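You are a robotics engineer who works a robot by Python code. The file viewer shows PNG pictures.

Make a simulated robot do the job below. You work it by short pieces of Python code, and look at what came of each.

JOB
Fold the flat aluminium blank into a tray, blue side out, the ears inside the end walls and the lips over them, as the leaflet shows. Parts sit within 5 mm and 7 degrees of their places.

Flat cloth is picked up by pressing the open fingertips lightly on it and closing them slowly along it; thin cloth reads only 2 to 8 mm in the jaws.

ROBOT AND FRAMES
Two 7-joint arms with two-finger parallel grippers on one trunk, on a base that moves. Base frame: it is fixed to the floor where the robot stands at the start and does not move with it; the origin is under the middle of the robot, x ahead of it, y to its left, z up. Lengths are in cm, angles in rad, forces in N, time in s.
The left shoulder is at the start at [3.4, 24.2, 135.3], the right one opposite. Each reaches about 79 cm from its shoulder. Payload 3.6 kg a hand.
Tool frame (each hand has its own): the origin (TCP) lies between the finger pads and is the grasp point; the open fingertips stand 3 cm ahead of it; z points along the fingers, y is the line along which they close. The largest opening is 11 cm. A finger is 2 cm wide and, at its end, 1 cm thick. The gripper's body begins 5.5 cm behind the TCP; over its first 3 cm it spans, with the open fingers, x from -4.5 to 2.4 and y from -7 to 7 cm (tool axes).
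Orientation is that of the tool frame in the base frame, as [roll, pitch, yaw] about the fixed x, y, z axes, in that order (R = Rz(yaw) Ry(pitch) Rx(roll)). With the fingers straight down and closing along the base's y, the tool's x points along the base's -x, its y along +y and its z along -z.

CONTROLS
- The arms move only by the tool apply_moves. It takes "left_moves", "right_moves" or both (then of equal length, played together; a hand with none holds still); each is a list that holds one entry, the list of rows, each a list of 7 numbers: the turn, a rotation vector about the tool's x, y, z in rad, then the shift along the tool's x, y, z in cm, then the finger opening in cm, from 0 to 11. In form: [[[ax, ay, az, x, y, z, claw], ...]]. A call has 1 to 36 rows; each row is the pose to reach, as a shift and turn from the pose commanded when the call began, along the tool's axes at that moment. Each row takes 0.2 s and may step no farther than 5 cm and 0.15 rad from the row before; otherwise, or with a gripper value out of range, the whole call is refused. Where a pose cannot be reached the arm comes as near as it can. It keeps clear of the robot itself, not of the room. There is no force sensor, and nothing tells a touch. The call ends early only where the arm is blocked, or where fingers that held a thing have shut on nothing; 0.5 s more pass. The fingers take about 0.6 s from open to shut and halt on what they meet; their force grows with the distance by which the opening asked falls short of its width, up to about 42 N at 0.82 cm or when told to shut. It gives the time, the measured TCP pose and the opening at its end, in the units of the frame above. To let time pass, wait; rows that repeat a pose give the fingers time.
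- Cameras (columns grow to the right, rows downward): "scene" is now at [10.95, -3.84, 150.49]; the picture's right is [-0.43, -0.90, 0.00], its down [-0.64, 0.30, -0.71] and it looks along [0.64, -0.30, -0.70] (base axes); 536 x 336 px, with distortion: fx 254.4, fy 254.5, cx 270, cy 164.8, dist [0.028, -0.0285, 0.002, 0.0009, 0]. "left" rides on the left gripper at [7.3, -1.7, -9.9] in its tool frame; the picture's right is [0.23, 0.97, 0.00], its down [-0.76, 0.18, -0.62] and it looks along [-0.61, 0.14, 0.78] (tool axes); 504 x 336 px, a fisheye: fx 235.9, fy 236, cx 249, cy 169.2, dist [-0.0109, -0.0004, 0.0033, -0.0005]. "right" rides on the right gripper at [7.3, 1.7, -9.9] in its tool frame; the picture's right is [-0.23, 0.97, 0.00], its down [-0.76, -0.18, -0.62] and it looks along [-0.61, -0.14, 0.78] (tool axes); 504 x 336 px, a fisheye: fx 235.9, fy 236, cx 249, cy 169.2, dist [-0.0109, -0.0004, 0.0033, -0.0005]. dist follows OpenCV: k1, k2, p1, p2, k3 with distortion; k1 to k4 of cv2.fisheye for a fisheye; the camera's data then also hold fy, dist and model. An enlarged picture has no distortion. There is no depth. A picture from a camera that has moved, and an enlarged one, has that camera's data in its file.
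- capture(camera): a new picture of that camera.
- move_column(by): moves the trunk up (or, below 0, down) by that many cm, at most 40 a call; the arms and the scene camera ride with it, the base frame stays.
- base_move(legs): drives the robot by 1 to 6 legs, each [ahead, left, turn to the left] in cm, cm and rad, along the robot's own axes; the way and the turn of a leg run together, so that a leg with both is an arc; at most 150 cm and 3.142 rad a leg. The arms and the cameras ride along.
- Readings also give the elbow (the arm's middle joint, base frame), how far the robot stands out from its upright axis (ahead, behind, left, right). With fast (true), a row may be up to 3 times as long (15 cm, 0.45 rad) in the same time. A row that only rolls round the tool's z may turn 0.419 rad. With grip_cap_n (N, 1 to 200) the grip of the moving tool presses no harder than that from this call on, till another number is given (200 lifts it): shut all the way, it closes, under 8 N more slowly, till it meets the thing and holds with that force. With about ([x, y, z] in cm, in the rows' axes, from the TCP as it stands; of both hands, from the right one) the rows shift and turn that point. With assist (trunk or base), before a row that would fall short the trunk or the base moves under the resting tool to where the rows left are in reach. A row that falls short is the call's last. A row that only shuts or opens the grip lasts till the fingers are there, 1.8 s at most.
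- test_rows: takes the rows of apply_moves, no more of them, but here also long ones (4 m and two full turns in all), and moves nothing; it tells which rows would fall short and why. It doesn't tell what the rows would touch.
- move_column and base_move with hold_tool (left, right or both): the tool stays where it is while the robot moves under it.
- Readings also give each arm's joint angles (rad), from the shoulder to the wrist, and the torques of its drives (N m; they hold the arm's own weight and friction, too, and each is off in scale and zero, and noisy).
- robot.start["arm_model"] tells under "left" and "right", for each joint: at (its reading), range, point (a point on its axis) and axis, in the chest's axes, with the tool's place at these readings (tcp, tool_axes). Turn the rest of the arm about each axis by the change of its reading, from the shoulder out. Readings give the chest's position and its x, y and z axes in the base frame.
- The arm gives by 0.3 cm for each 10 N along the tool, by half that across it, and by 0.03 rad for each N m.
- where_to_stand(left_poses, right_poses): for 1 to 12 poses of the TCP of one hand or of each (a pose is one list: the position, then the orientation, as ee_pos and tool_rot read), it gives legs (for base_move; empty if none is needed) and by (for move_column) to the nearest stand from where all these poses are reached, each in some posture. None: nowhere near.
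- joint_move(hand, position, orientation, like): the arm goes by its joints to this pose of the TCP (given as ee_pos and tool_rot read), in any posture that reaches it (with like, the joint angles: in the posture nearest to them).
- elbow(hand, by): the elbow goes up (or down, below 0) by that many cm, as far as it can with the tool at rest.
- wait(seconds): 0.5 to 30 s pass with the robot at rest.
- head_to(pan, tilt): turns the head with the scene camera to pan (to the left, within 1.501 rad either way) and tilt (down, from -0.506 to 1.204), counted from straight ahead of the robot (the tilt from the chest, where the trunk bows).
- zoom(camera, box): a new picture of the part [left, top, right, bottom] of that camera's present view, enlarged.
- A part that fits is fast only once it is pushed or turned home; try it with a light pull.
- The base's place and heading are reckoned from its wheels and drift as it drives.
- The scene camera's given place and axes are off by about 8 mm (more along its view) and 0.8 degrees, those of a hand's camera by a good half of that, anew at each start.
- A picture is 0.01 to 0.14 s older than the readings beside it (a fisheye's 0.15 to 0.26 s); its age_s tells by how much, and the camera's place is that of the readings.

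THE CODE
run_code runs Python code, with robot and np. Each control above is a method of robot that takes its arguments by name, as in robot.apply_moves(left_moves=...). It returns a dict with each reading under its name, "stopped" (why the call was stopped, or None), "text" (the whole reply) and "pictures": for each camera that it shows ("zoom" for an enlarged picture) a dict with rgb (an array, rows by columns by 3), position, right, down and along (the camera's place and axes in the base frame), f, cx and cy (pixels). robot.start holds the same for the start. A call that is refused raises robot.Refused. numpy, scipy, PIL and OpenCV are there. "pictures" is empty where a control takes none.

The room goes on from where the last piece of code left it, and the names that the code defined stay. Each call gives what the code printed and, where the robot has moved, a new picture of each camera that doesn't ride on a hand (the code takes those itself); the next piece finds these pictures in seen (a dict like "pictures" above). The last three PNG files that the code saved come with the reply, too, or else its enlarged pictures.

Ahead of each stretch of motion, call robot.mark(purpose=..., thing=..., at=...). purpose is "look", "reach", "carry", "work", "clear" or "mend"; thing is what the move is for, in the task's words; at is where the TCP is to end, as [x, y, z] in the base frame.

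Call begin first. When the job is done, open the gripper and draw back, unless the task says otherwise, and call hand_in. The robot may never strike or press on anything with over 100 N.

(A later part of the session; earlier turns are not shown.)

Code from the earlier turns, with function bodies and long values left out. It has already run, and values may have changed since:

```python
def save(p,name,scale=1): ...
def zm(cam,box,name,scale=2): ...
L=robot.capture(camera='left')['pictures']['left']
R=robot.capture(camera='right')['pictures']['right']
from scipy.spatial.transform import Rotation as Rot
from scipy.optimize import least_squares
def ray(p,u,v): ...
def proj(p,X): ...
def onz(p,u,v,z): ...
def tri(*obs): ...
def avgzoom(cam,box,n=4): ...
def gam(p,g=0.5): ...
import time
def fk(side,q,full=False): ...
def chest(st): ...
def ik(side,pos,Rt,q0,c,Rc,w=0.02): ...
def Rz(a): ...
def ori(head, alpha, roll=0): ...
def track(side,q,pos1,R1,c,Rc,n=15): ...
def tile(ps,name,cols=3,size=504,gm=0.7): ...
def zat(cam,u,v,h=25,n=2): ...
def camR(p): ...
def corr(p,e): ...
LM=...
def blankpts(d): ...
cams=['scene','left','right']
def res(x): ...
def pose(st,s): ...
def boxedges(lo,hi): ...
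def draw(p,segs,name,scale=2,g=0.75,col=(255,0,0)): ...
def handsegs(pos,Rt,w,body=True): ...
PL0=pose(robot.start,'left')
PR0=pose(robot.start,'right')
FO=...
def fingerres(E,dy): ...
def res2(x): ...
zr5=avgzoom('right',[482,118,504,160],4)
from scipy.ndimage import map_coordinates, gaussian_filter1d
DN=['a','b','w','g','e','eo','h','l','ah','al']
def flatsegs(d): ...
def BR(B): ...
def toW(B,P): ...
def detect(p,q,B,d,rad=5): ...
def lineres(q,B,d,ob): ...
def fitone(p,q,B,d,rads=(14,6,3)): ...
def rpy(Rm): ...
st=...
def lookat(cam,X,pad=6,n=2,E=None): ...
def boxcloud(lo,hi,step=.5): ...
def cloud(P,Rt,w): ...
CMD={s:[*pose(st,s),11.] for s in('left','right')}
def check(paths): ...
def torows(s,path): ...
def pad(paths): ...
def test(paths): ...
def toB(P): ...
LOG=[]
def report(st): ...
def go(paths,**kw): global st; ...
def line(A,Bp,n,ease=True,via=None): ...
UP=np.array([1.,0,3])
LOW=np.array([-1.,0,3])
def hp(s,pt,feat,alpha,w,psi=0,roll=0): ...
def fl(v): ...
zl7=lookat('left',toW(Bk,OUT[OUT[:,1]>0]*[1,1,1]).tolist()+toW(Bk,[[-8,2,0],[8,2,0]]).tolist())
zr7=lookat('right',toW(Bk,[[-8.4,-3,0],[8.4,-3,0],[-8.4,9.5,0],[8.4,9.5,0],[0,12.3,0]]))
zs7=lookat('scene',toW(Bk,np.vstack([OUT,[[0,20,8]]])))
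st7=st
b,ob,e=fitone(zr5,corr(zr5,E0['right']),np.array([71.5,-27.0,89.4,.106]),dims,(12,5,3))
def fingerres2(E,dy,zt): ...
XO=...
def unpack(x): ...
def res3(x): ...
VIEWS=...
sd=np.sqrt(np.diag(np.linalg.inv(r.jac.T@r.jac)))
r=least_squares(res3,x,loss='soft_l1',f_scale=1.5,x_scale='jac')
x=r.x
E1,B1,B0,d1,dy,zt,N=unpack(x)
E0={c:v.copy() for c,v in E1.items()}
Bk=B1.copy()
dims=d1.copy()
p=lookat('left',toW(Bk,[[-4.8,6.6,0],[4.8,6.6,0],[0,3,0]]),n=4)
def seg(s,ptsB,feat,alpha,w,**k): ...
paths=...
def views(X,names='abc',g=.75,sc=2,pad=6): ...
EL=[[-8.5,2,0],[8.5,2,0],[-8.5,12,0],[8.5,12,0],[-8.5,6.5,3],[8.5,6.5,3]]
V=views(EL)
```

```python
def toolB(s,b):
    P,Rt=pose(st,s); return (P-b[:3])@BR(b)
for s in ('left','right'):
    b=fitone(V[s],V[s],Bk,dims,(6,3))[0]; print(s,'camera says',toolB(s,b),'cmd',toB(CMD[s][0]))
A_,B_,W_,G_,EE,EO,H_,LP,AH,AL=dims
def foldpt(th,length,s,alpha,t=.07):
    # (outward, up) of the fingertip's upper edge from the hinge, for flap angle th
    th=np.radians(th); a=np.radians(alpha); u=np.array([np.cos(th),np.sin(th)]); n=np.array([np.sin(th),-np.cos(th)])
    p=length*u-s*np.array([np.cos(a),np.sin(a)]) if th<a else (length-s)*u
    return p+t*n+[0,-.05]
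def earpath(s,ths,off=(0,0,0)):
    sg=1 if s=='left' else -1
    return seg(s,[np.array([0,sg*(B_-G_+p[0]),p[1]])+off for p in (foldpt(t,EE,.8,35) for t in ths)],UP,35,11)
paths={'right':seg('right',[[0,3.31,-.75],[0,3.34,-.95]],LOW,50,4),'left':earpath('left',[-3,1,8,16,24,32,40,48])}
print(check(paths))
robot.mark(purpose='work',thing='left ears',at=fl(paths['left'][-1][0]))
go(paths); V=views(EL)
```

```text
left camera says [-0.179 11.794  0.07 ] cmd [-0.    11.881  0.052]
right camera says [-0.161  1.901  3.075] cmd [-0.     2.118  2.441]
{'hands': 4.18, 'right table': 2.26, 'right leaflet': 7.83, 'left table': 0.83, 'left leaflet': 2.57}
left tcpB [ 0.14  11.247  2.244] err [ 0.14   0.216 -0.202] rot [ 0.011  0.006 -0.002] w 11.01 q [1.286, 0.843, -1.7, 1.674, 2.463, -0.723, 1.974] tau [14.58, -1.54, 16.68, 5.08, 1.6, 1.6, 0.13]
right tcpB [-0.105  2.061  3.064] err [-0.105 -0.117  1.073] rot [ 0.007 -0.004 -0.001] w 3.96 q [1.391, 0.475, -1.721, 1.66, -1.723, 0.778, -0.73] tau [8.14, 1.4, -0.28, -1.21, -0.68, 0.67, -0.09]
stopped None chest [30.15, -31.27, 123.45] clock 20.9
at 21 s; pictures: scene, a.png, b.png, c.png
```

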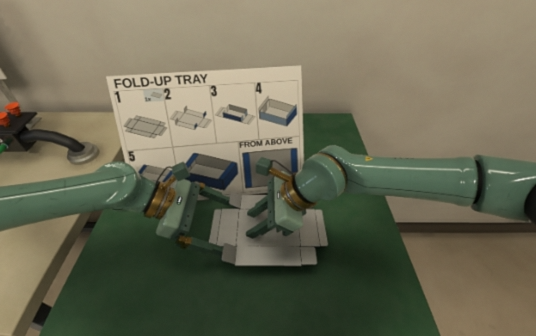

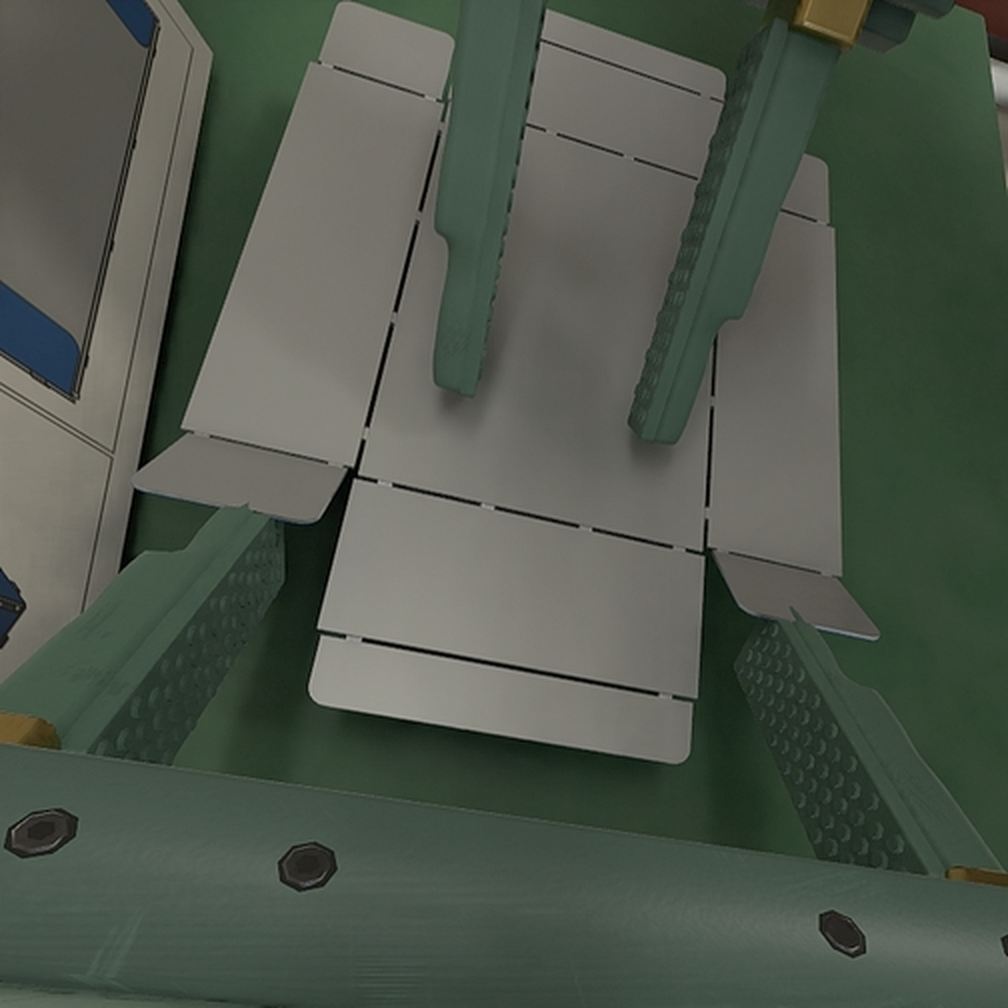

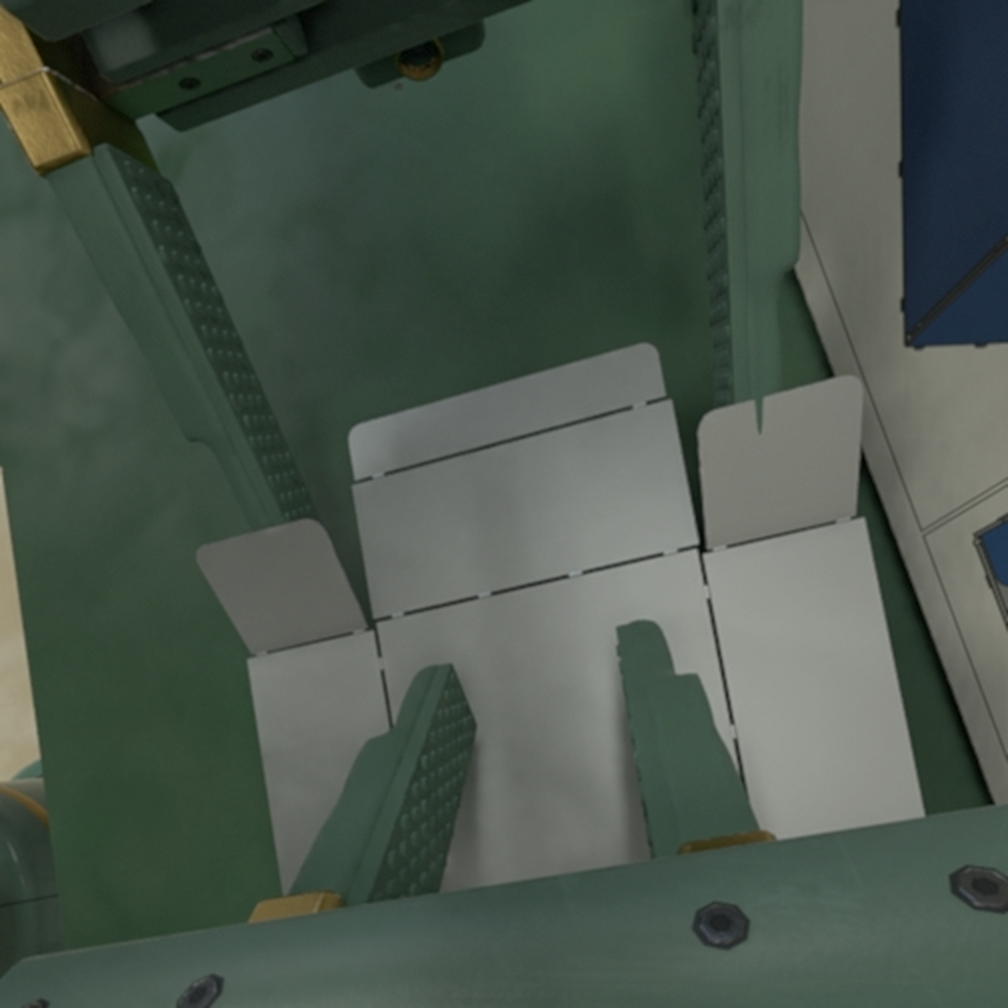

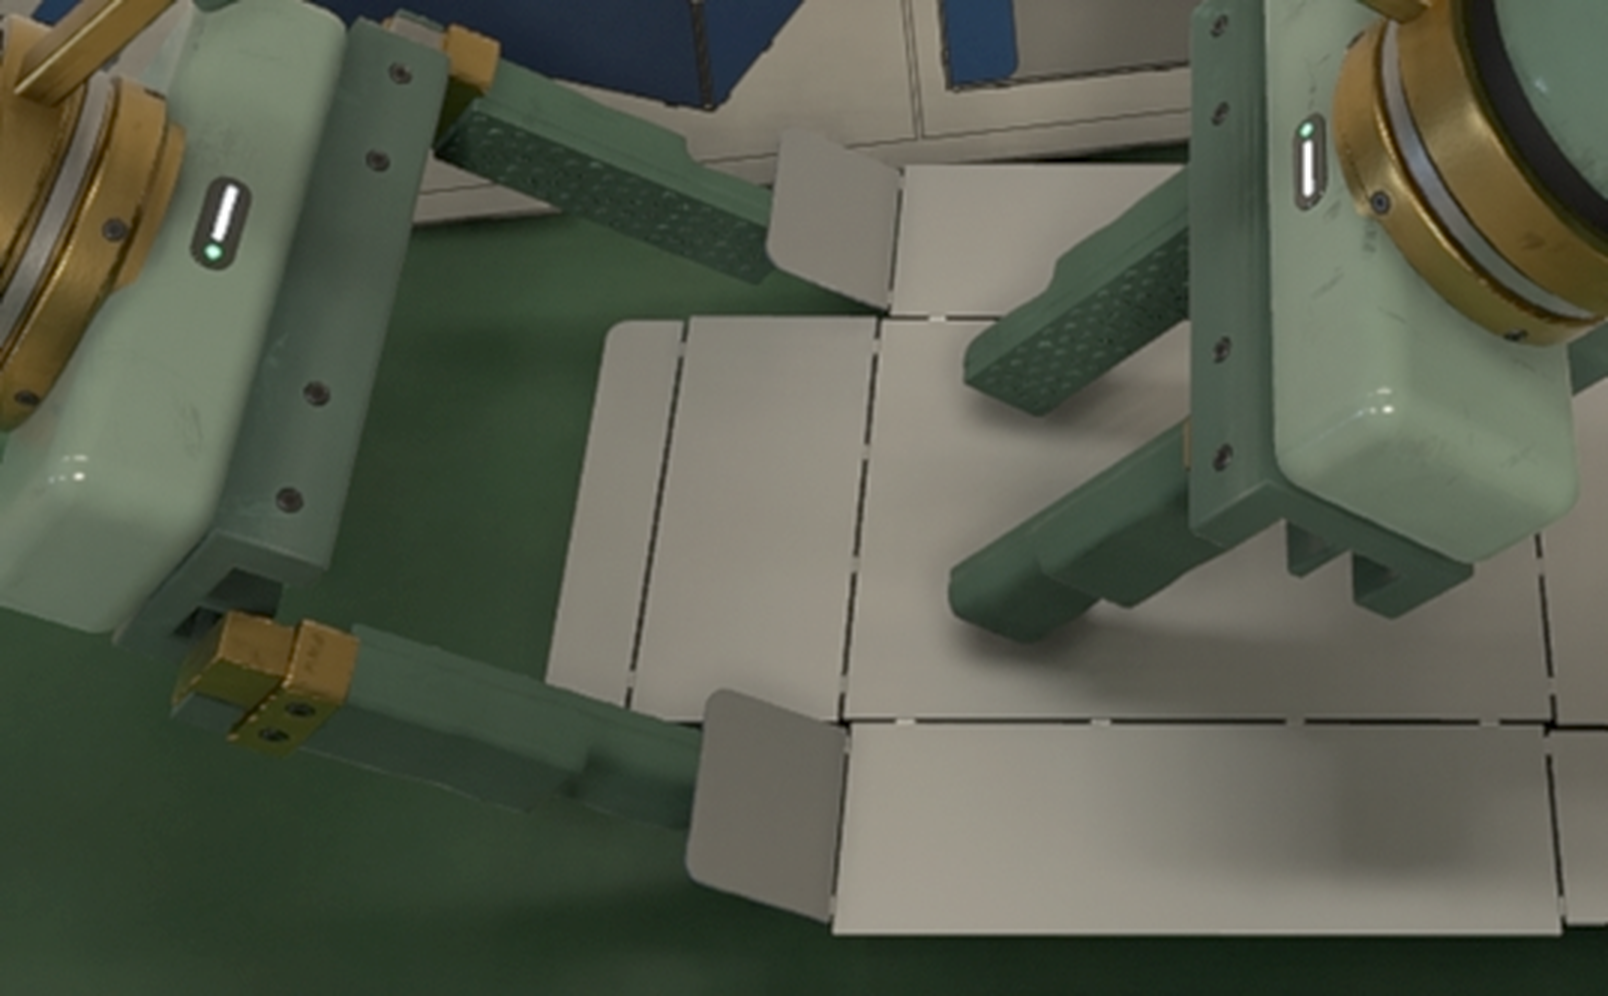

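```python
AN=['N','F','NL','FL','NR','FR','L','R','lL','lR']
ANG=dict.fromkeys(AN,0.)
TH=.1
def panels(ang):
    # name -> origin (mid-sheet, on the hinge), u (out from the hinge), v (along it), n (grey side), u-range, v-range
    Z=np.array([0,0,1.]);X=np.array([1.,0,0]);Y=np.array([0,1.,0]);o0=-TH/2*Z
    def bend(u,n,a): a=np.radians(a); return u*np.cos(a)+n*np.sin(a),n*np.cos(a)-u*np.sin(a)
    P={'base':(o0,X,Y,Z,(-A_+.06,A_-.06),(-B_+.06,B_-.06))}
    for k,sx in (('N',-1),('F',1)):
        u,n=bend(sx*X,Z,ang[k]); o=o0+sx*A_*X; P[k]=(o,u,Y,n,(.06,W_),(-B_+G_+.06,B_-G_-.06))
        for j,sy in (('L',1),('R',-1)):
            u2,n2=bend(sy*Y,n,ang[k+j]); P[k+j]=(o+sy*(B_-G_)*Y,u2,u,n2,(.06,EE),(.2,W_-EO))
    for j,sy in (('L',1),('R',-1)):
        u,n=bend(sy*Y,Z,ang[j]); o=o0+sy*B_*Y; P[j]=(o,u,X,n,(.06,H_-.06),(-AH,AH))
        u2,n2=bend(u,n,ang['l'+j]); P['l'+j]=(o+H_*u,u2,X,n2,(.06,LP),(-AL,AL))
    return P
def pedges(P):
    Ed=[]
    for k,(o,u,v,n,(u0,u1),(v0,v1)) in P.items():
        Ed+=[(k,(u1,v0),(u1,v1),(1,0)),(k,(u0,v0),(u1,v0),(0,-1)),(k,(u0,v1),(u1,v1),(0,1)),(k,(u0,v0),(u0,v1),(-1,0))]
    return Ed
ED=pedges(panels(ANG))
def edgeends(P,cam):
    A=[];C=[]
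    for k,a,c,_ in ED:
        o,u,v,n=P[k][:4]; o=o+n*TH/2*np.sign((cam-o)@n); A.append(o+a[0]*u+a[1]*v); C.append(o+c[0]*u+c[1]*v)
    return np.array(A),np.array(C)
def hidden(XB,camB,P,own,B,stt):
    hid=np.zeros(len(XB),bool); D=XB-camB
    for k,(o,u,v,n,ur,vr) in P.items():
        if k==own: continue
        t=((o-camB)@n)/(D@n+1e-12); Hh=camB+t[:,None]*D-o
        hid|=(t>0)&(t<.995)&(Hh@u>ur[0]-.03)&(Hh@u<ur[1]+.08)&(Hh@v>vr[0]-.05)&(Hh@v<vr[1]+.05)
    for s in ('left','right'):
        Pp,Rt=pose(stt,s); w=stt[s+'_gripper_width']/2; o=(toW(B,camB)-Pp)@Rt; d=(toW(B,XB)-Pp)@Rt-o
        for lo,hi in (([-1.25,w-.15,-5.5],[1.25,w+1.3,3.35]),([-1.25,-w-1.3,-5.5],[1.25,-w+.15,3.35]),([-1.25,w,-5.5],[1.25,w+1.8,.5]),([-1.25,-w-1.8,-5.5],[1.25,-w,.5]),([-3,-6.5,-10],[2.4,6.5,-5.4]),([-4.7,-4.7,-25],[4.7,4.7,-10.5])):
            t1=(np.array(lo)-o)/(d+1e-12);t2=(np.array(hi)-o)/(d+1e-12); tn=np.minimum(t1,t2).max(1);tf=np.maximum(t1,t2).min(1)
            hid|=(tn<tf)&(tf>0)&(tn<1)
    return hid
def detect2(q,B,ang,radcm,stt):
    P=panels(ang); cam=(q['position']-B[:3])@BR(B); A,C=edgeends(P,cam); img=np.sqrt(q['rgb'].astype(float))*16; out=[]
    for i,(k,a,c,nr) in enumerate(ED):
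        o,u,v,n=P[k][:4]; Ln=np.linalg.norm(A[i]-C[i]); m=(.5 if len(k)==2 else .25)/Ln
        XB=A[i]+np.linspace(m if nr[0] else .15/Ln,1-m,max(3,int(Ln/.35)))[:,None]*(C[i]-A[i])
        dv=cam-XB.mean(0); cosv=dv@n/np.linalg.norm(dv)
        if abs(cosv)<.08: continue
        XB=XB[~hidden(XB,cam,P,k,B,stt)]
        if not len(XB) or ((toW(B,[A[i],C[i]])-q['position'])@q['along']).min()<1: continue
        e=proj(q,toW(B,[A[i],C[i],A[i]+.1*(nr[0]*u+nr[1]*v)])); dd=e[1]-e[0]
        if np.linalg.norm(dd)<6: continue
        dd/=np.linalg.norm(dd); nn=np.array([-dd[1],dd[0]]); nn*=np.sign((e[2]-e[0])@nn)
        rad=max(1.5,radcm*q['f']/np.linalg.norm(dv)); ts=np.arange(-rad-2.5,rad+2.51,.25)
        for uv in proj(q,toW(B,XB)):
            Pp=uv+ts[:,None]*nn
            if Pp.min()<1 or Pp[:,0].max()>img.shape[1]-2 or Pp[:,1].max()>img.shape[0]-2: continue
            g=np.stack([gaussian_filter1d(map_coordinates(img[...,ch],Pp[:,::-1].T,order=1),3,order=1) for ch in range(3)],1)
            sc=np.linalg.norm(g,axis=1)
            if cosv>0: sc*=np.where(g.sum(1)<0,1,.4)
            else: sc*=np.where(g[:,0]+g[:,1]-g[:,2]>0,1,.2)
            j=10+np.argmax((sc*np.exp(-.5*(ts/rad)**2))[10:-10])
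            if sc[j]>.9 and 10<j<len(ts)-11: out.append((i,*(uv+ts[j]*nn)))
    return np.array(out).reshape(-1,3)
def res_e(q,B,P,ob):
    cam=(q['position']-B[:3])@BR(B); A,C=edgeends(P,cam); i=ob[:,0].astype(int); A=proj(q,toW(B,A[i]));C=proj(q,toW(B,C[i]))
    dd=C-A; dd/=np.linalg.norm(dd,axis=1)[:,None]; w=ob[:,1:]-A
    return dd[:,0]*w[:,1]-dd[:,1]*w[:,0]
Bf=np.r_[Bk,0,0]
def fit(V,guess={},rads=(.35,.2,.1,.06),show='abc',B=None,stt=None):
    global Bf,QF
    stt=stt or st
    a0=np.array([guess.get(k,ANG[k]) for k in AN],float); B0=Bf.copy() if B is None else np.array(B,float); B0[4:]=0; ks=list(V); x=np.r_[B0,a0,np.zeros(6*len(ks))]
    for rad in rads:
        obs=[detect2(corr(V[k],x[16+6*j:22+6*j]),x[:6],dict(zip(AN,x[6:16])),rad,stt) for j,k in enumerate(ks)]
        def f(x):
            P=panels(dict(zip(AN,x[6:16])))
            return np.concatenate([res_e(corr(V[k],x[16+6*j:22+6*j]),x[:6],P,obs[j])/.6 for j,k in enumerate(ks) if len(obs[j])]+[(x[:6]-B0)/[1,1,.2,.1,.02,.02],(x[6:16]-a0)/8,(x[16:].reshape(-1,6)/[.08,.08,.08,.002,.002,.002]).ravel()])
        r=least_squares(f,x,loss='soft_l1',x_scale='jac',max_nfev=25); x=r.x
    sd=np.sqrt(np.diag(np.linalg.inv(r.jac.T@r.jac))); Bf=x[:6].copy()
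    for k,a,s_ in zip(AN,x[6:16],sd[6:16]):
        ANG[k]=a if s_<2 else guess.get(k,ANG[k])
    print('pose',toB(Bf[:3]),'deg yaw,rx,ry',np.degrees(Bf[3:]-[Bk[3],0,0]),'res',np.median(abs(r.fun)).round(2))
    print(' '.join('%s=%.1f(%.1f)'%t for t in zip(AN,x[6:16],sd[6:16])))
    QF={}
    for j,k in enumerate(ks):
        q=QF[k]=corr(V[k],x[16+6*j:22+6*j])
        if k in CMD:
            Pp,Rt=pose(stt,k); M=camR(q)@camR(V[k]).T; Pp=q['position']+M@(Pp-V[k]['position']); Rt=M@Rt
            print(k,'upper tip',(Pp+Rt@UP-Bf[:3])@BR(Bf),'lower tip',(Pp+Rt@LOW-Bf[:3])@BR(Bf),'cmd upper',toB(CMD[k][0]+CMD[k][1]@UP))
        if j<len(show):
            A,C=edgeends(panels(ANG),(q['position']-Bf[:3])@BR(Bf)); ii=sorted(set(obs[j][:,0].astype(int)))
            draw(q,list(zip(toW(Bf,A[ii]),toW(Bf,C[ii]))),show[j]+'.png',2)
fit(V,{'NL':39,'FL':39})
def force(s,sa,sb):
    q=sb[s+'_joint angles']; p,Rt,pt,ax=fk(s,q,True); p=p+3*Rt[:,2]; J=np.cross(ax,p-pt)/100
    dt=np.array(sb[s+'_joint torques'])-sa[s+'_joint torques']; w=1/np.array([.6,.6,.4,.4,.1,.1,.1])
    return (chest(sb)[1]@np.linalg.lstsq(J*w[:,None],dt*w,rcond=None)[0])@Rz(Bk[3])
print('force by left',force('left',LOG[1][0],st),'by right',force('right',LOG[0][0],st))
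```

```text
pose [ 0.06   0.059 -0.005] deg yaw,rx,ry [-0.063  0.142  0.042] res 0.04
N=-0.1(0.1) F=0.3(0.2) NL=35.2(0.3) FL=33.2(0.3) NR=-0.7(0.9) FR=-0.2(0.3) L=0.0(0.1) R=-0.1(0.1) lL=-0.0(0.4) lR=-0.0(0.5)
left upper tip [0.1   8.173 1.24 ] lower tip [ 0.092  9.333 -0.388] cmd upper [0.    8.    1.544]
right upper tip [-0.21   4.703  1.451] lower tip [-0.204  3.177  0.158] cmd upper [-0.     4.872  0.336]
force by left [ 2.805 -7.1    9.136] by right [  2.358   8.148 -24.026]
at 21 s; pictures: a.png, b.png, c.png
```

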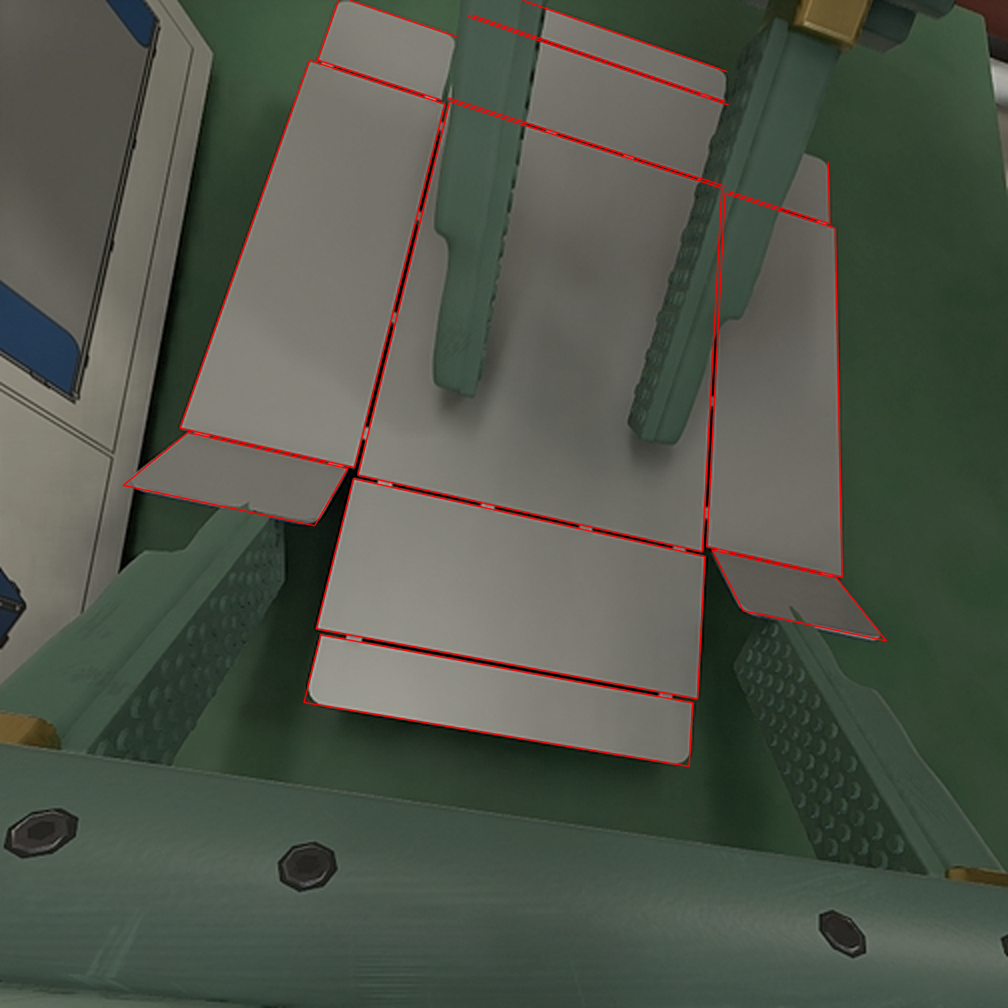

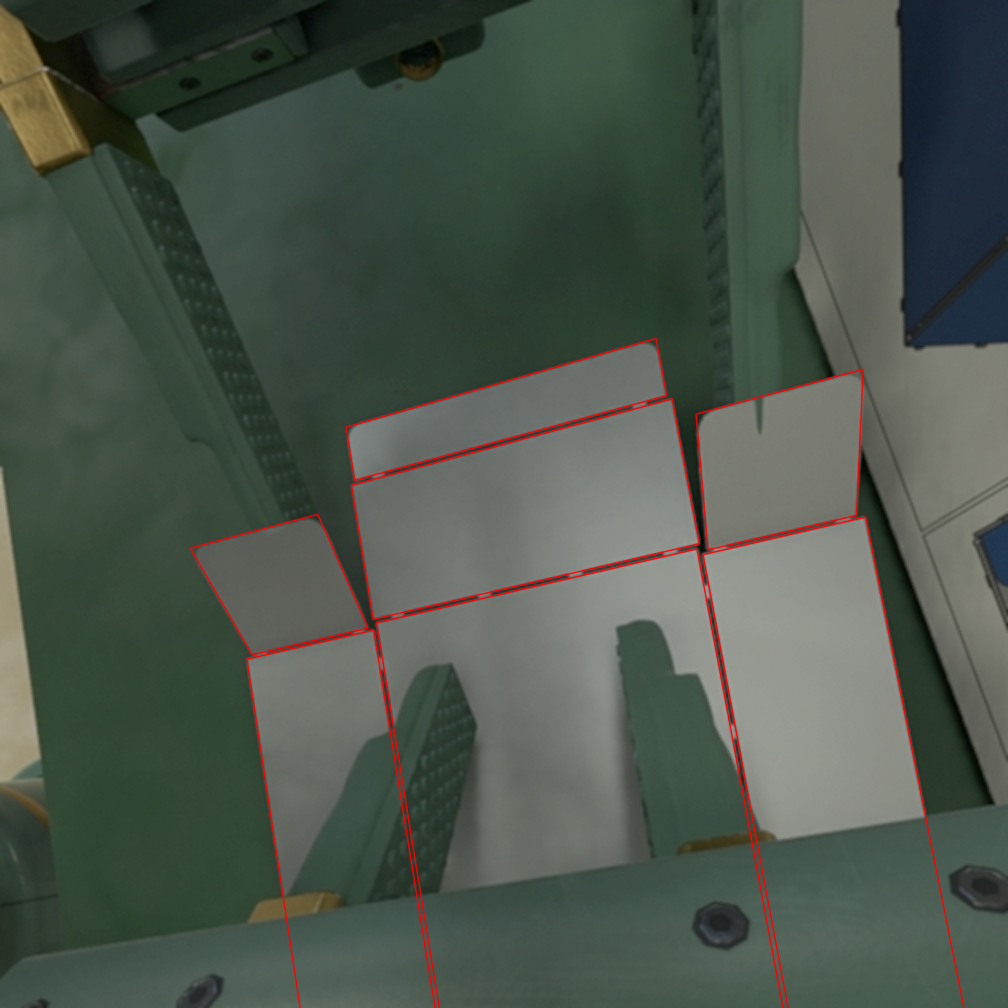

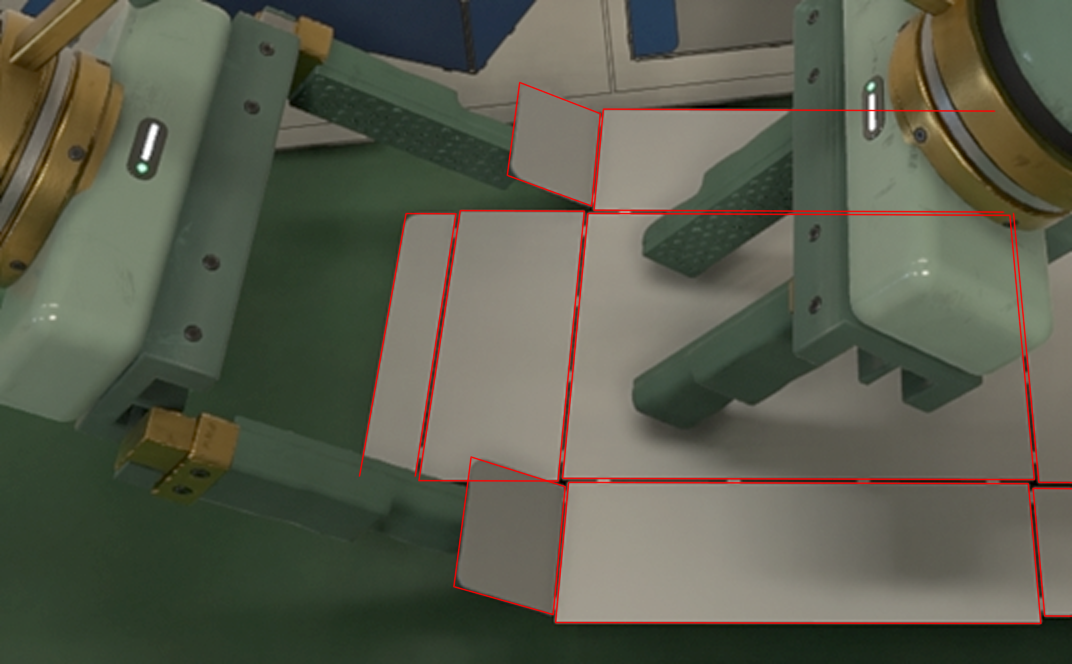

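```python
def earpath(s,ths,t=-.45,off=(0,0,0)):
    sg=1 if s=='left' else -1; ts=np.broadcast_to(t,len(ths))
    return seg(s,[np.array([0,sg*(B_-G_+p[0]),p[1]])+off for p in (foldpt(a,EE,.75,35,tt) for a,tt in zip(ths,ts))],UP,35,11)
paths={'left':earpath('left',[42,51,60,69,78,86,92])}
print(check(paths))
robot.mark(purpose='work',thing='left ears',at=fl(paths['left'][-1][0]))
go(paths); V=views(EL); fit(V,{'NL':89,'FL':89}); print(force('left',LOG[1][0],st))
```

```text
{'hands': 3.17, 'left table': 3.36, 'left leaflet': 3.96}
left tcpB [0.08  9.362 3.244] err [0.08  0.39  0.151] rot [0.006 0.006 0.001] w 11.02 q [1.316, 0.81, -1.716, 1.691, 2.429, -0.688, 2.03] tau [11.0, -5.2, 13.31, 5.1, 1.13, 1.09, -0.06]
right tcpB [-0.087  2.049  3.064] err [-0.087 -0.129  1.073] rot [ 0.005 -0.006  0.001] w 3.96 q [1.391, 0.475, -1.723, 1.66, -1.723, 0.778, -0.731] tau [7.62, -0.35, 0.59, -0.85, -0.41, 0.69, -0.1]
stopped None chest [30.09, -31.26, 123.32] clock 22.6
pose [ 0.014 -0.043  0.005] deg yaw,rx,ry [-0.229 -0.08   0.049] res 0.36
N=-0.3(0.2) F=0.3(0.2) NL=89.0(0.2) FL=87.5(0.2) NR=0.5(1.3) FR=1.5(8.1) L=0.4(0.2) R=-0.1(0.2) lL=1.1(0.5) lR=1.7(8.2)
left upper tip [0.037 6.41  2.314] lower tip [0.024 7.57  0.685] cmd upper [-0.     5.942  2.191]
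right upper tip [-0.066  4.684  1.44 ] lower tip [-0.048  3.179  0.124] cmd upper [-0.     4.872  0.336]
[  1.561 -13.997  -0.449]
at 23 s; pictures: scene, a.png, b.png, c.png
```

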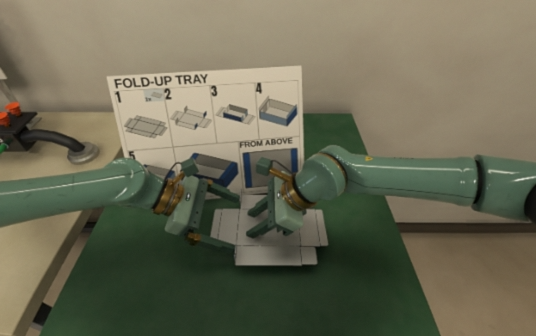

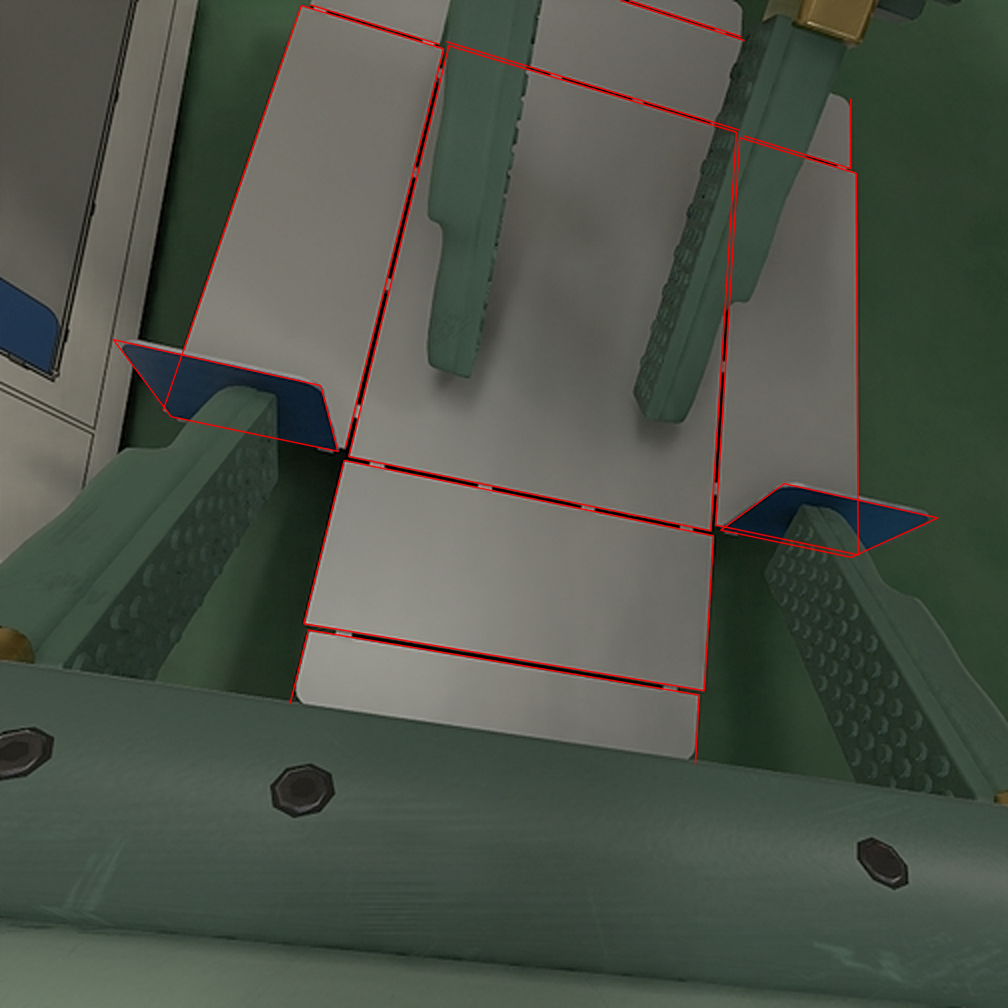

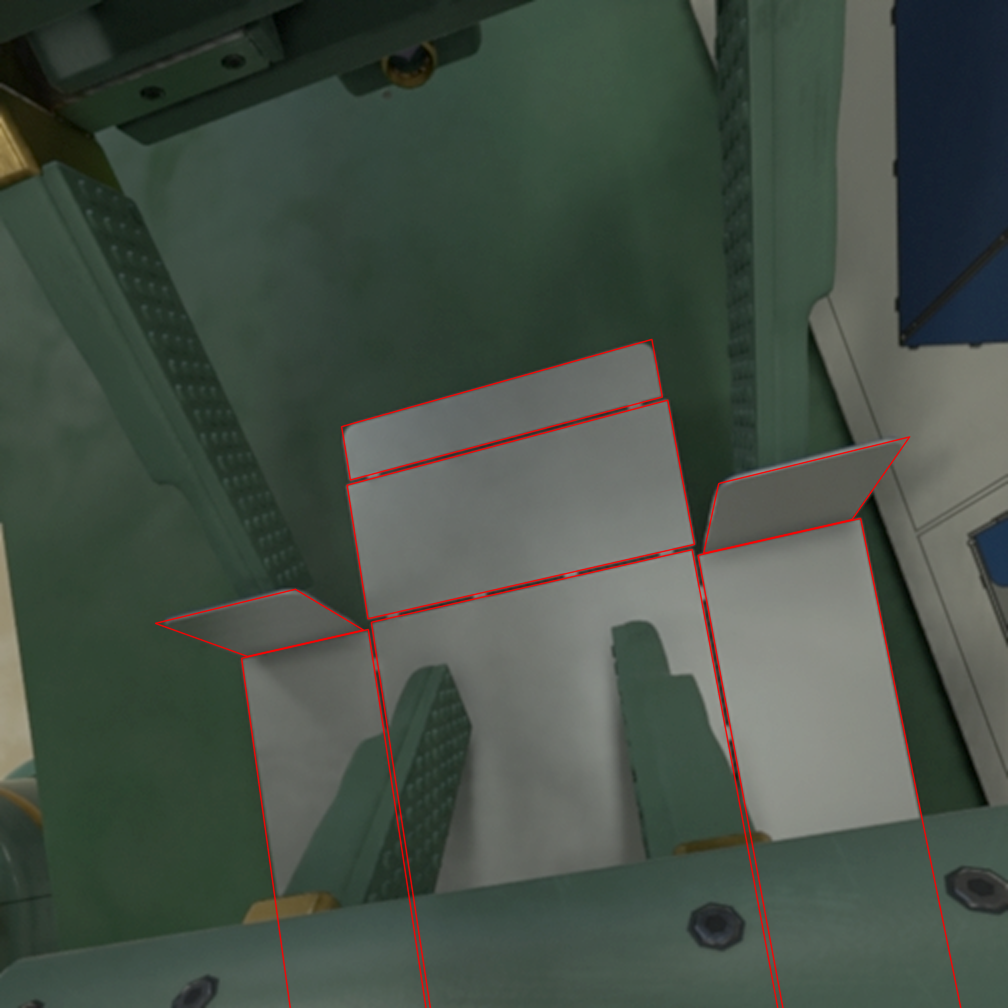

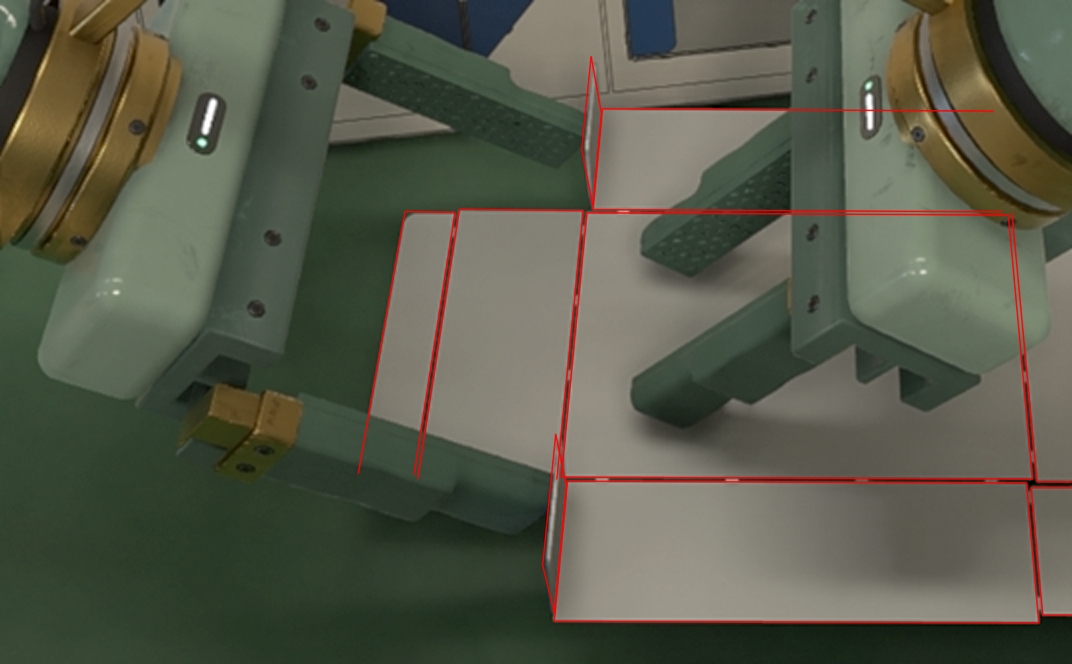

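```python
pp=[np.array([0,B_-G_+p[0],p[1]]) for p in (foldpt(a,EE,.75,35,-.45) for a in (95,97.5))]
paths={'left':seg('left',pp,UP,35,11,psi=-.3)}
robot.mark(purpose='work',thing='left ears',at=fl(paths['left'][-1][0]))
go(paths); V=views(EL); fit(V,{'NL':94,'FL':94},show='')
paths={'left':seg('left',[[0,6.3,2.3],[0,7.0,2.8]],UP,35,11)}
robot.mark(purpose='clear',thing='left ears',at=fl(paths['left'][-1][0]))
go(paths); V=views(EL); fit(V,{'NL':91,'FL':91},show='ab')
```

```text
left tcpB [0.004 9.31  3.224] err [-0.012  0.55   0.192] rot [0.004 0.006 0.006] w 11.02 q [1.314, 0.803, -1.716, 1.689, 2.428, -0.682, 2.03] tau [10.68, -5.2, 12.52, 4.92, 0.94, 1.14, 0.0]
right tcpB [-0.088  2.039  3.064] err [-0.088 -0.139  1.073] rot [ 0.003 -0.006  0.001] w 3.96 q [1.391, 0.475, -1.723, 1.66, -1.723, 0.78, -0.733] tau [7.76, -0.29, 0.33, -0.61, -0.42, 0.68, -0.03]
stopped None chest [30.08, -31.27, 123.32] clock 23.3
pose [-0.002 -0.022  0.011] deg yaw,rx,ry [-0.268 -0.254 -0.102] res 0.08
N=0.0(0.2) F=-0.1(0.2) NL=96.2(0.2) FL=94.8(0.2) NR=-0.0(1.3) FR=1.0(8.0) L=-0.0(0.2) R=0.1(0.2) lL=1.0(0.5) lR=2.0(8.3)
left upper tip [-0.038  6.377  2.343] lower tip [-0.057  7.532  0.71 ] cmd upper [0.    5.729 2.13 ]
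right upper tip [-0.059  4.709  1.43 ] lower tip [-0.046  3.19   0.13 ] cmd upper [-0.     4.872  0.336]
left tcpB [0.068 9.907 3.854] err [ 0.068 -0.124  0.152] rot [-0.002  0.006 -0.002] w 11.02 q [1.316, 0.829, -1.702, 1.702, 2.445, -0.705, 2.025] tau [10.47, 1.63, 10.99, 1.76, 0.47, 0.37, -0.01]
right tcpB [-0.089  2.029  3.054] err [-0.089 -0.149  1.063] rot [ 0.008 -0.005  0.001] w 3.96 q [1.389, 0.473, -1.721, 1.658, -1.721, 0.777, -0.733] tau [7.59, 0.83, -0.09, -1.04, -0.57, 0.9, -0.04]
stopped None chest [30.0, -31.3, 123.34] clock 24.2
pose [ 0.008  0.05  -0.013] deg yaw,rx,ry [-0.22  -0.195 -0.001] res 0.07
N=-0.1(0.2) F=0.1(0.2) NL=98.2(0.2) FL=96.8(0.2) NR=-0.0(0.9) FR=1.1(7.4) L=-0.1(0.2) R=-0.0(0.2) lL=0.9(0.5) lR=1.9(8.2)
left upper tip [0.009 6.758 3.007] lower tip [-0.003  7.903  1.367] cmd upper [-0.   7.   2.8]
right upper tip [-0.069  4.713  1.466] lower tip [-0.059  3.199  0.159] cmd upper [-0.     4.872  0.336]
at 24 s; pictures: scene, c.png, a.png, b.png
```

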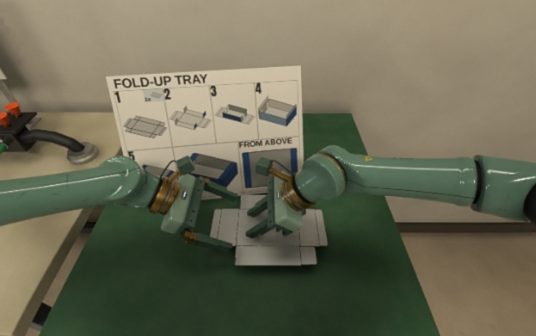

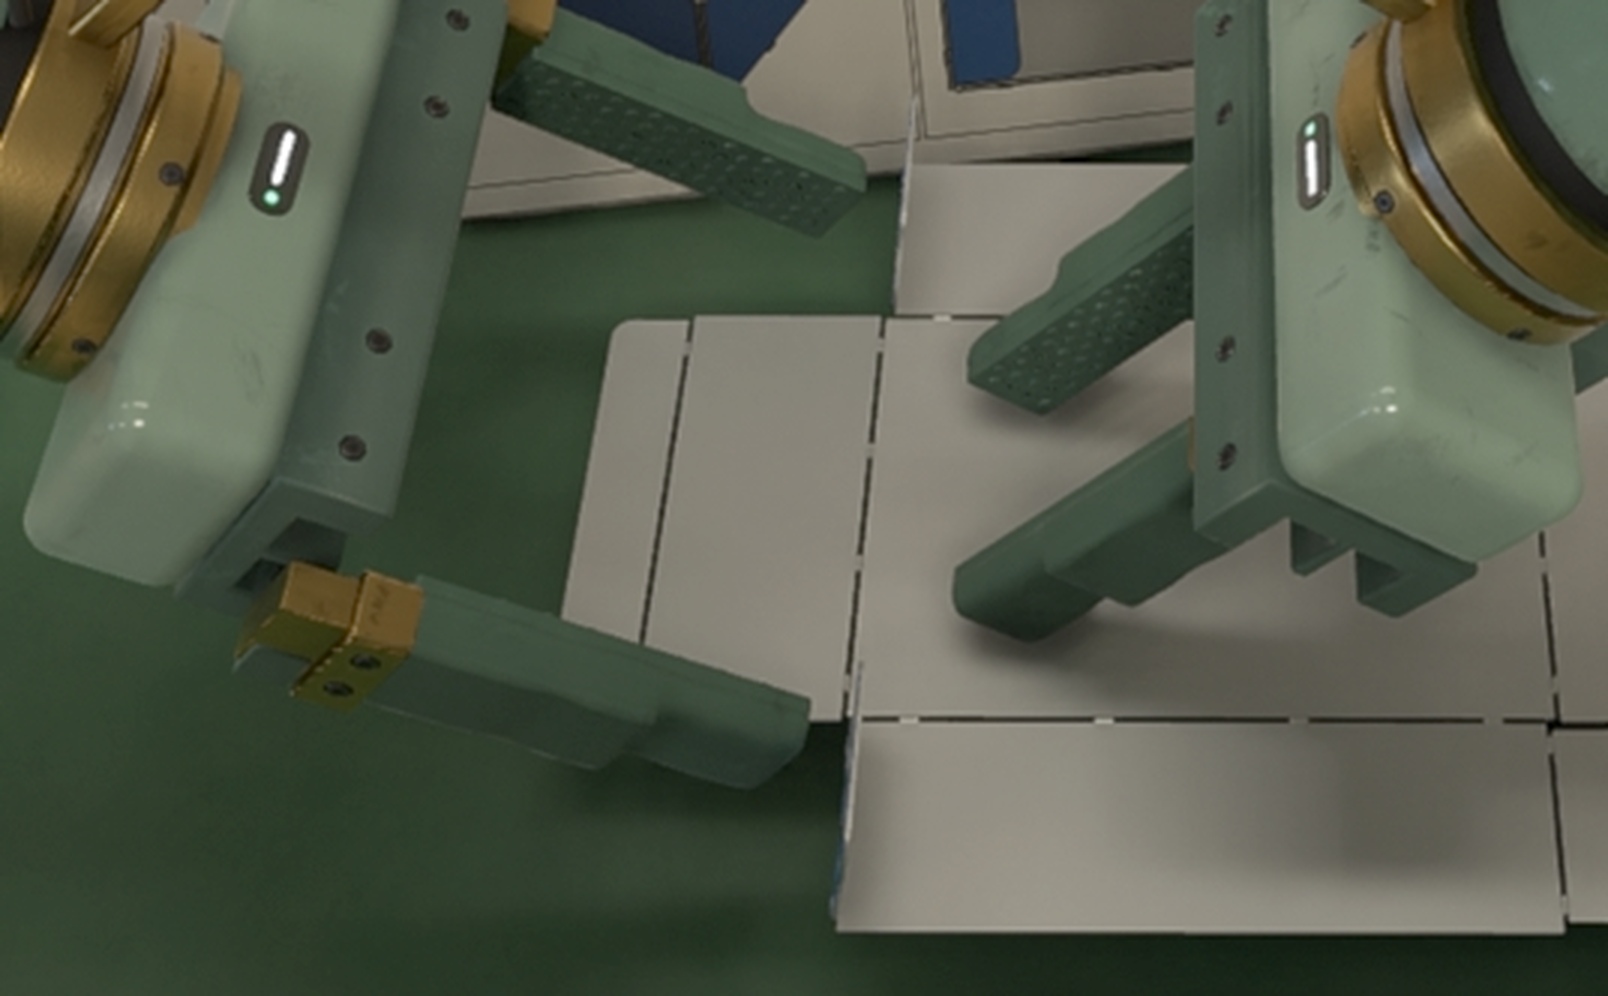

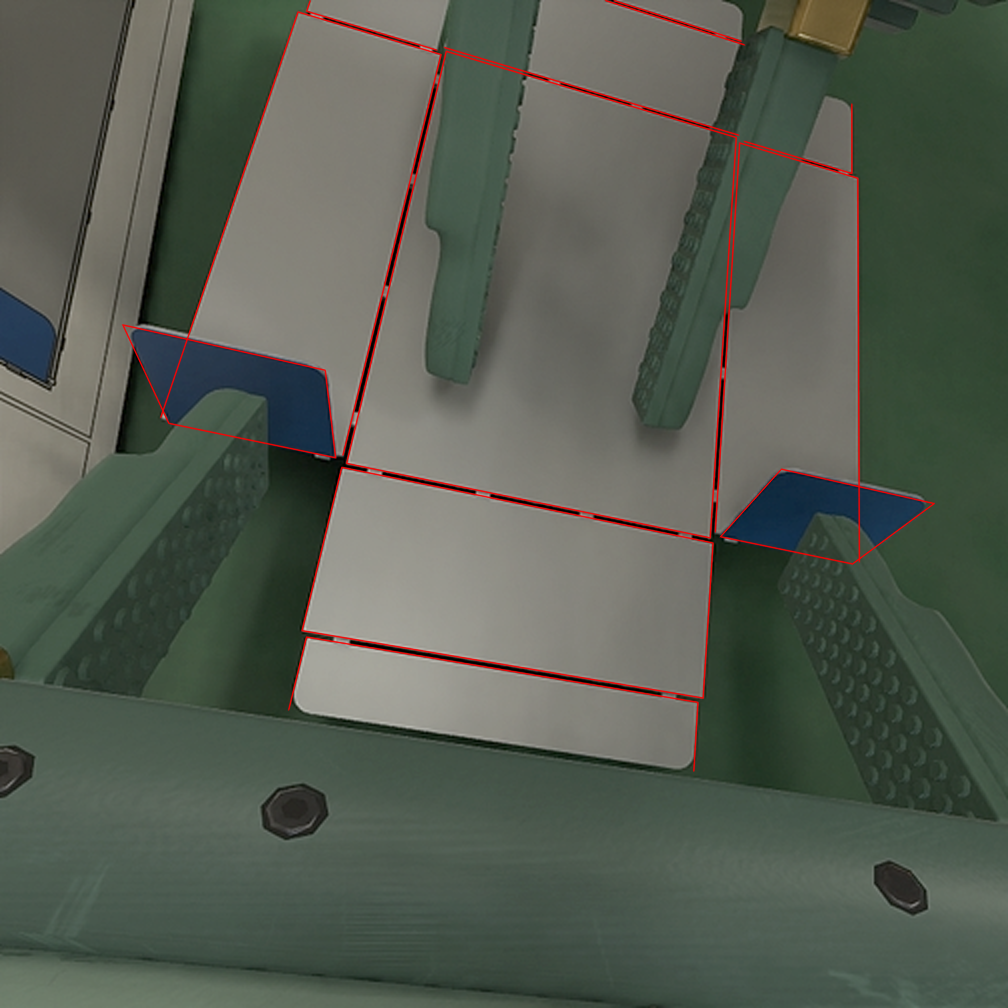

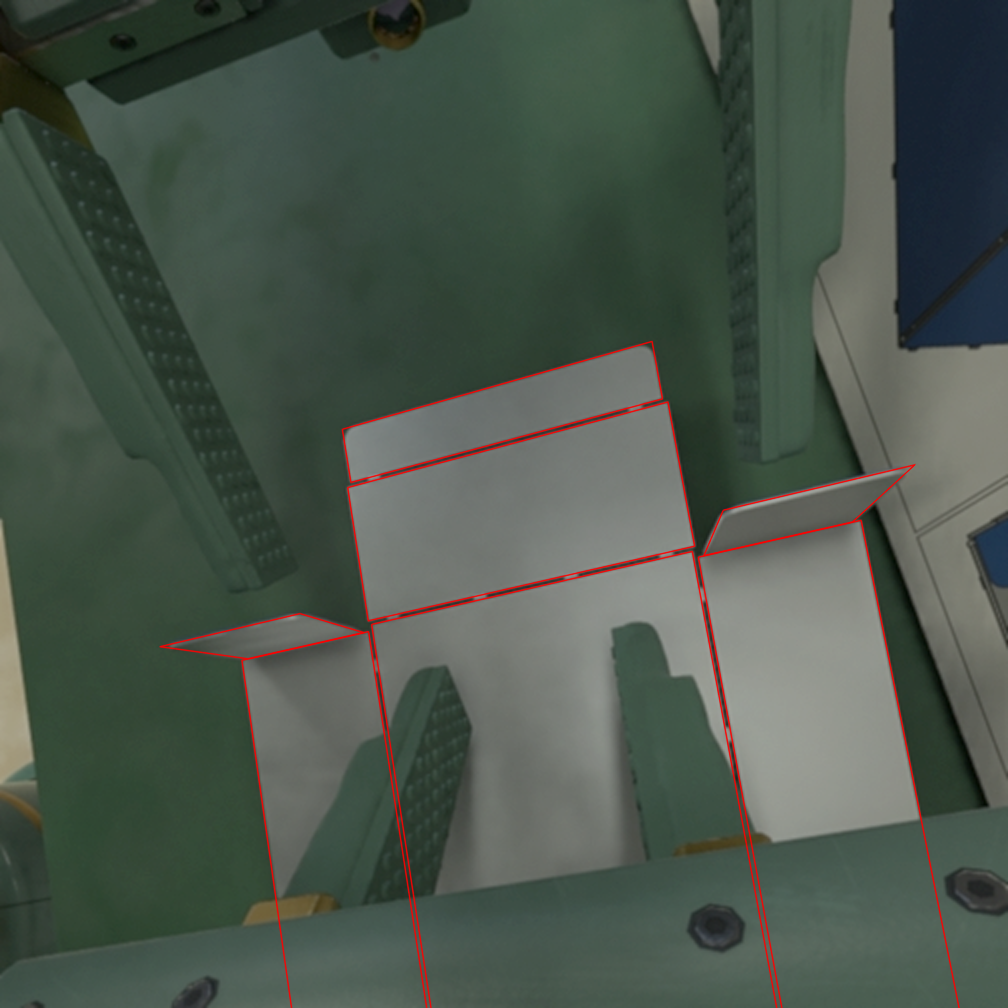

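```python
MOUNT={}
for s,p_,PP in (('left',L,PL0),('right',R,PR0)): MOUNT[s]=(PP[1].T@(p_['position']-PP[0]),PP[1].T@camR(p_))
print(MOUNT)
def toolfromcam(s,q):
    e=E0[s]; M=camR(q)@Rot.from_rotvec(e[3:]).as_matrix().T; pos=q['position']-M@e[:3]
    Rt=M@MOUNT[s][1].T; return pos-Rt@MOUNT[s][0],Rt
def measure(X,guess={},show='abc',settle=2.0,**k):
    global V
    time.sleep(settle); robot.capture(camera='scene'); time.sleep(.5 if settle else 0)
    V={c:corr(lookat(c,toW(Bk,X)),E0[c]) for c in ('left','right','scene')}
    s2=dict(st)
    for s in CMD: P,Rt=toolfromcam(s,V[s]); s2[s+'_ee_pos']=P; s2[s+'_tool_rot']=rpy(Rt)
    fit(V,guess,show=show,stt=s2,**k)
pl=[hp('left',p,LOW,a,11) for p,a in (([0,8.0,2.5],37),([0,7.4,3.5],40),([0,6.3,3.75],43),([0,5.35,3.3],45),([0,5.0,2.6],45),([0,5.1,2.3],45),([0,5.45,2.3],45),([0,5.75,2.3],45))]
paths={'left':pl}; print(check(paths))
robot.mark(purpose='mend',thing='left ears, bent a little too far',at=fl(pl[-1][0]))
go(paths); measure(EL,{'NL':95,'FL':94})
```

```text
{'left': (array([ 7.434, -1.645, -9.844]), array([[ 0.226, -0.762, -0.607],
       [ 0.974,  0.177,  0.141],
       [ 0.   , -0.623,  0.782]])), 'right': (array([ 7.419,  1.539, -9.811]), array([[-0.227, -0.761, -0.607],
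       [ 0.974, -0.179, -0.141],
       [-0.001, -0.623,  0.782]]))}
{'hands': 2.32, 'left table': 5.51, 'left leaflet': 5.43}
left tcpB [0.067 6.98  5.384] err [ 0.067 -0.184  0.255] rot [-0.005  0.002 -0.001] w 11.02 q [1.566, 0.714, -1.923, 1.772, 2.211, -0.623, 2.377] tau [10.48, 2.68, 9.24, 0.91, 0.02, 0.08, 0.03]
right tcpB [-0.094  2.07   3.054] err [-0.094 -0.108  1.063] rot [ 0.008 -0.005  0.002] w 3.96 q [1.401, 0.469, -1.738, 1.656, -1.705, 0.763, -0.731] tau [7.17, 1.26, -0.26, -1.43, -0.56, 1.09, -0.03]
stopped None chest [30.01, -31.33, 123.36] clock 26.1
pose [ 0.026  0.158 -0.025] deg yaw,rx,ry [-0.085 -0.14   0.085] res 0.08
N=-0.1(0.2) F=0.6(0.3) NL=98.3(0.3) FL=97.0(0.3) NR=1.5(1.6) FR=-0.2(8.0) L=0.1(0.2) R=0.0(5.1) lL=0.6(0.5) lR=-0.0(8.0)
left upper tip [0.032 4.073 3.761] lower tip [0.025 5.486 2.345] cmd upper [0.    4.336 3.714]
right upper tip [0.02  4.624 1.35 ] lower tip [0.034 3.109 0.044] cmd upper [-0.     4.872  0.336]
at 26 s; pictures: scene, a.png, b.png, c.png
```

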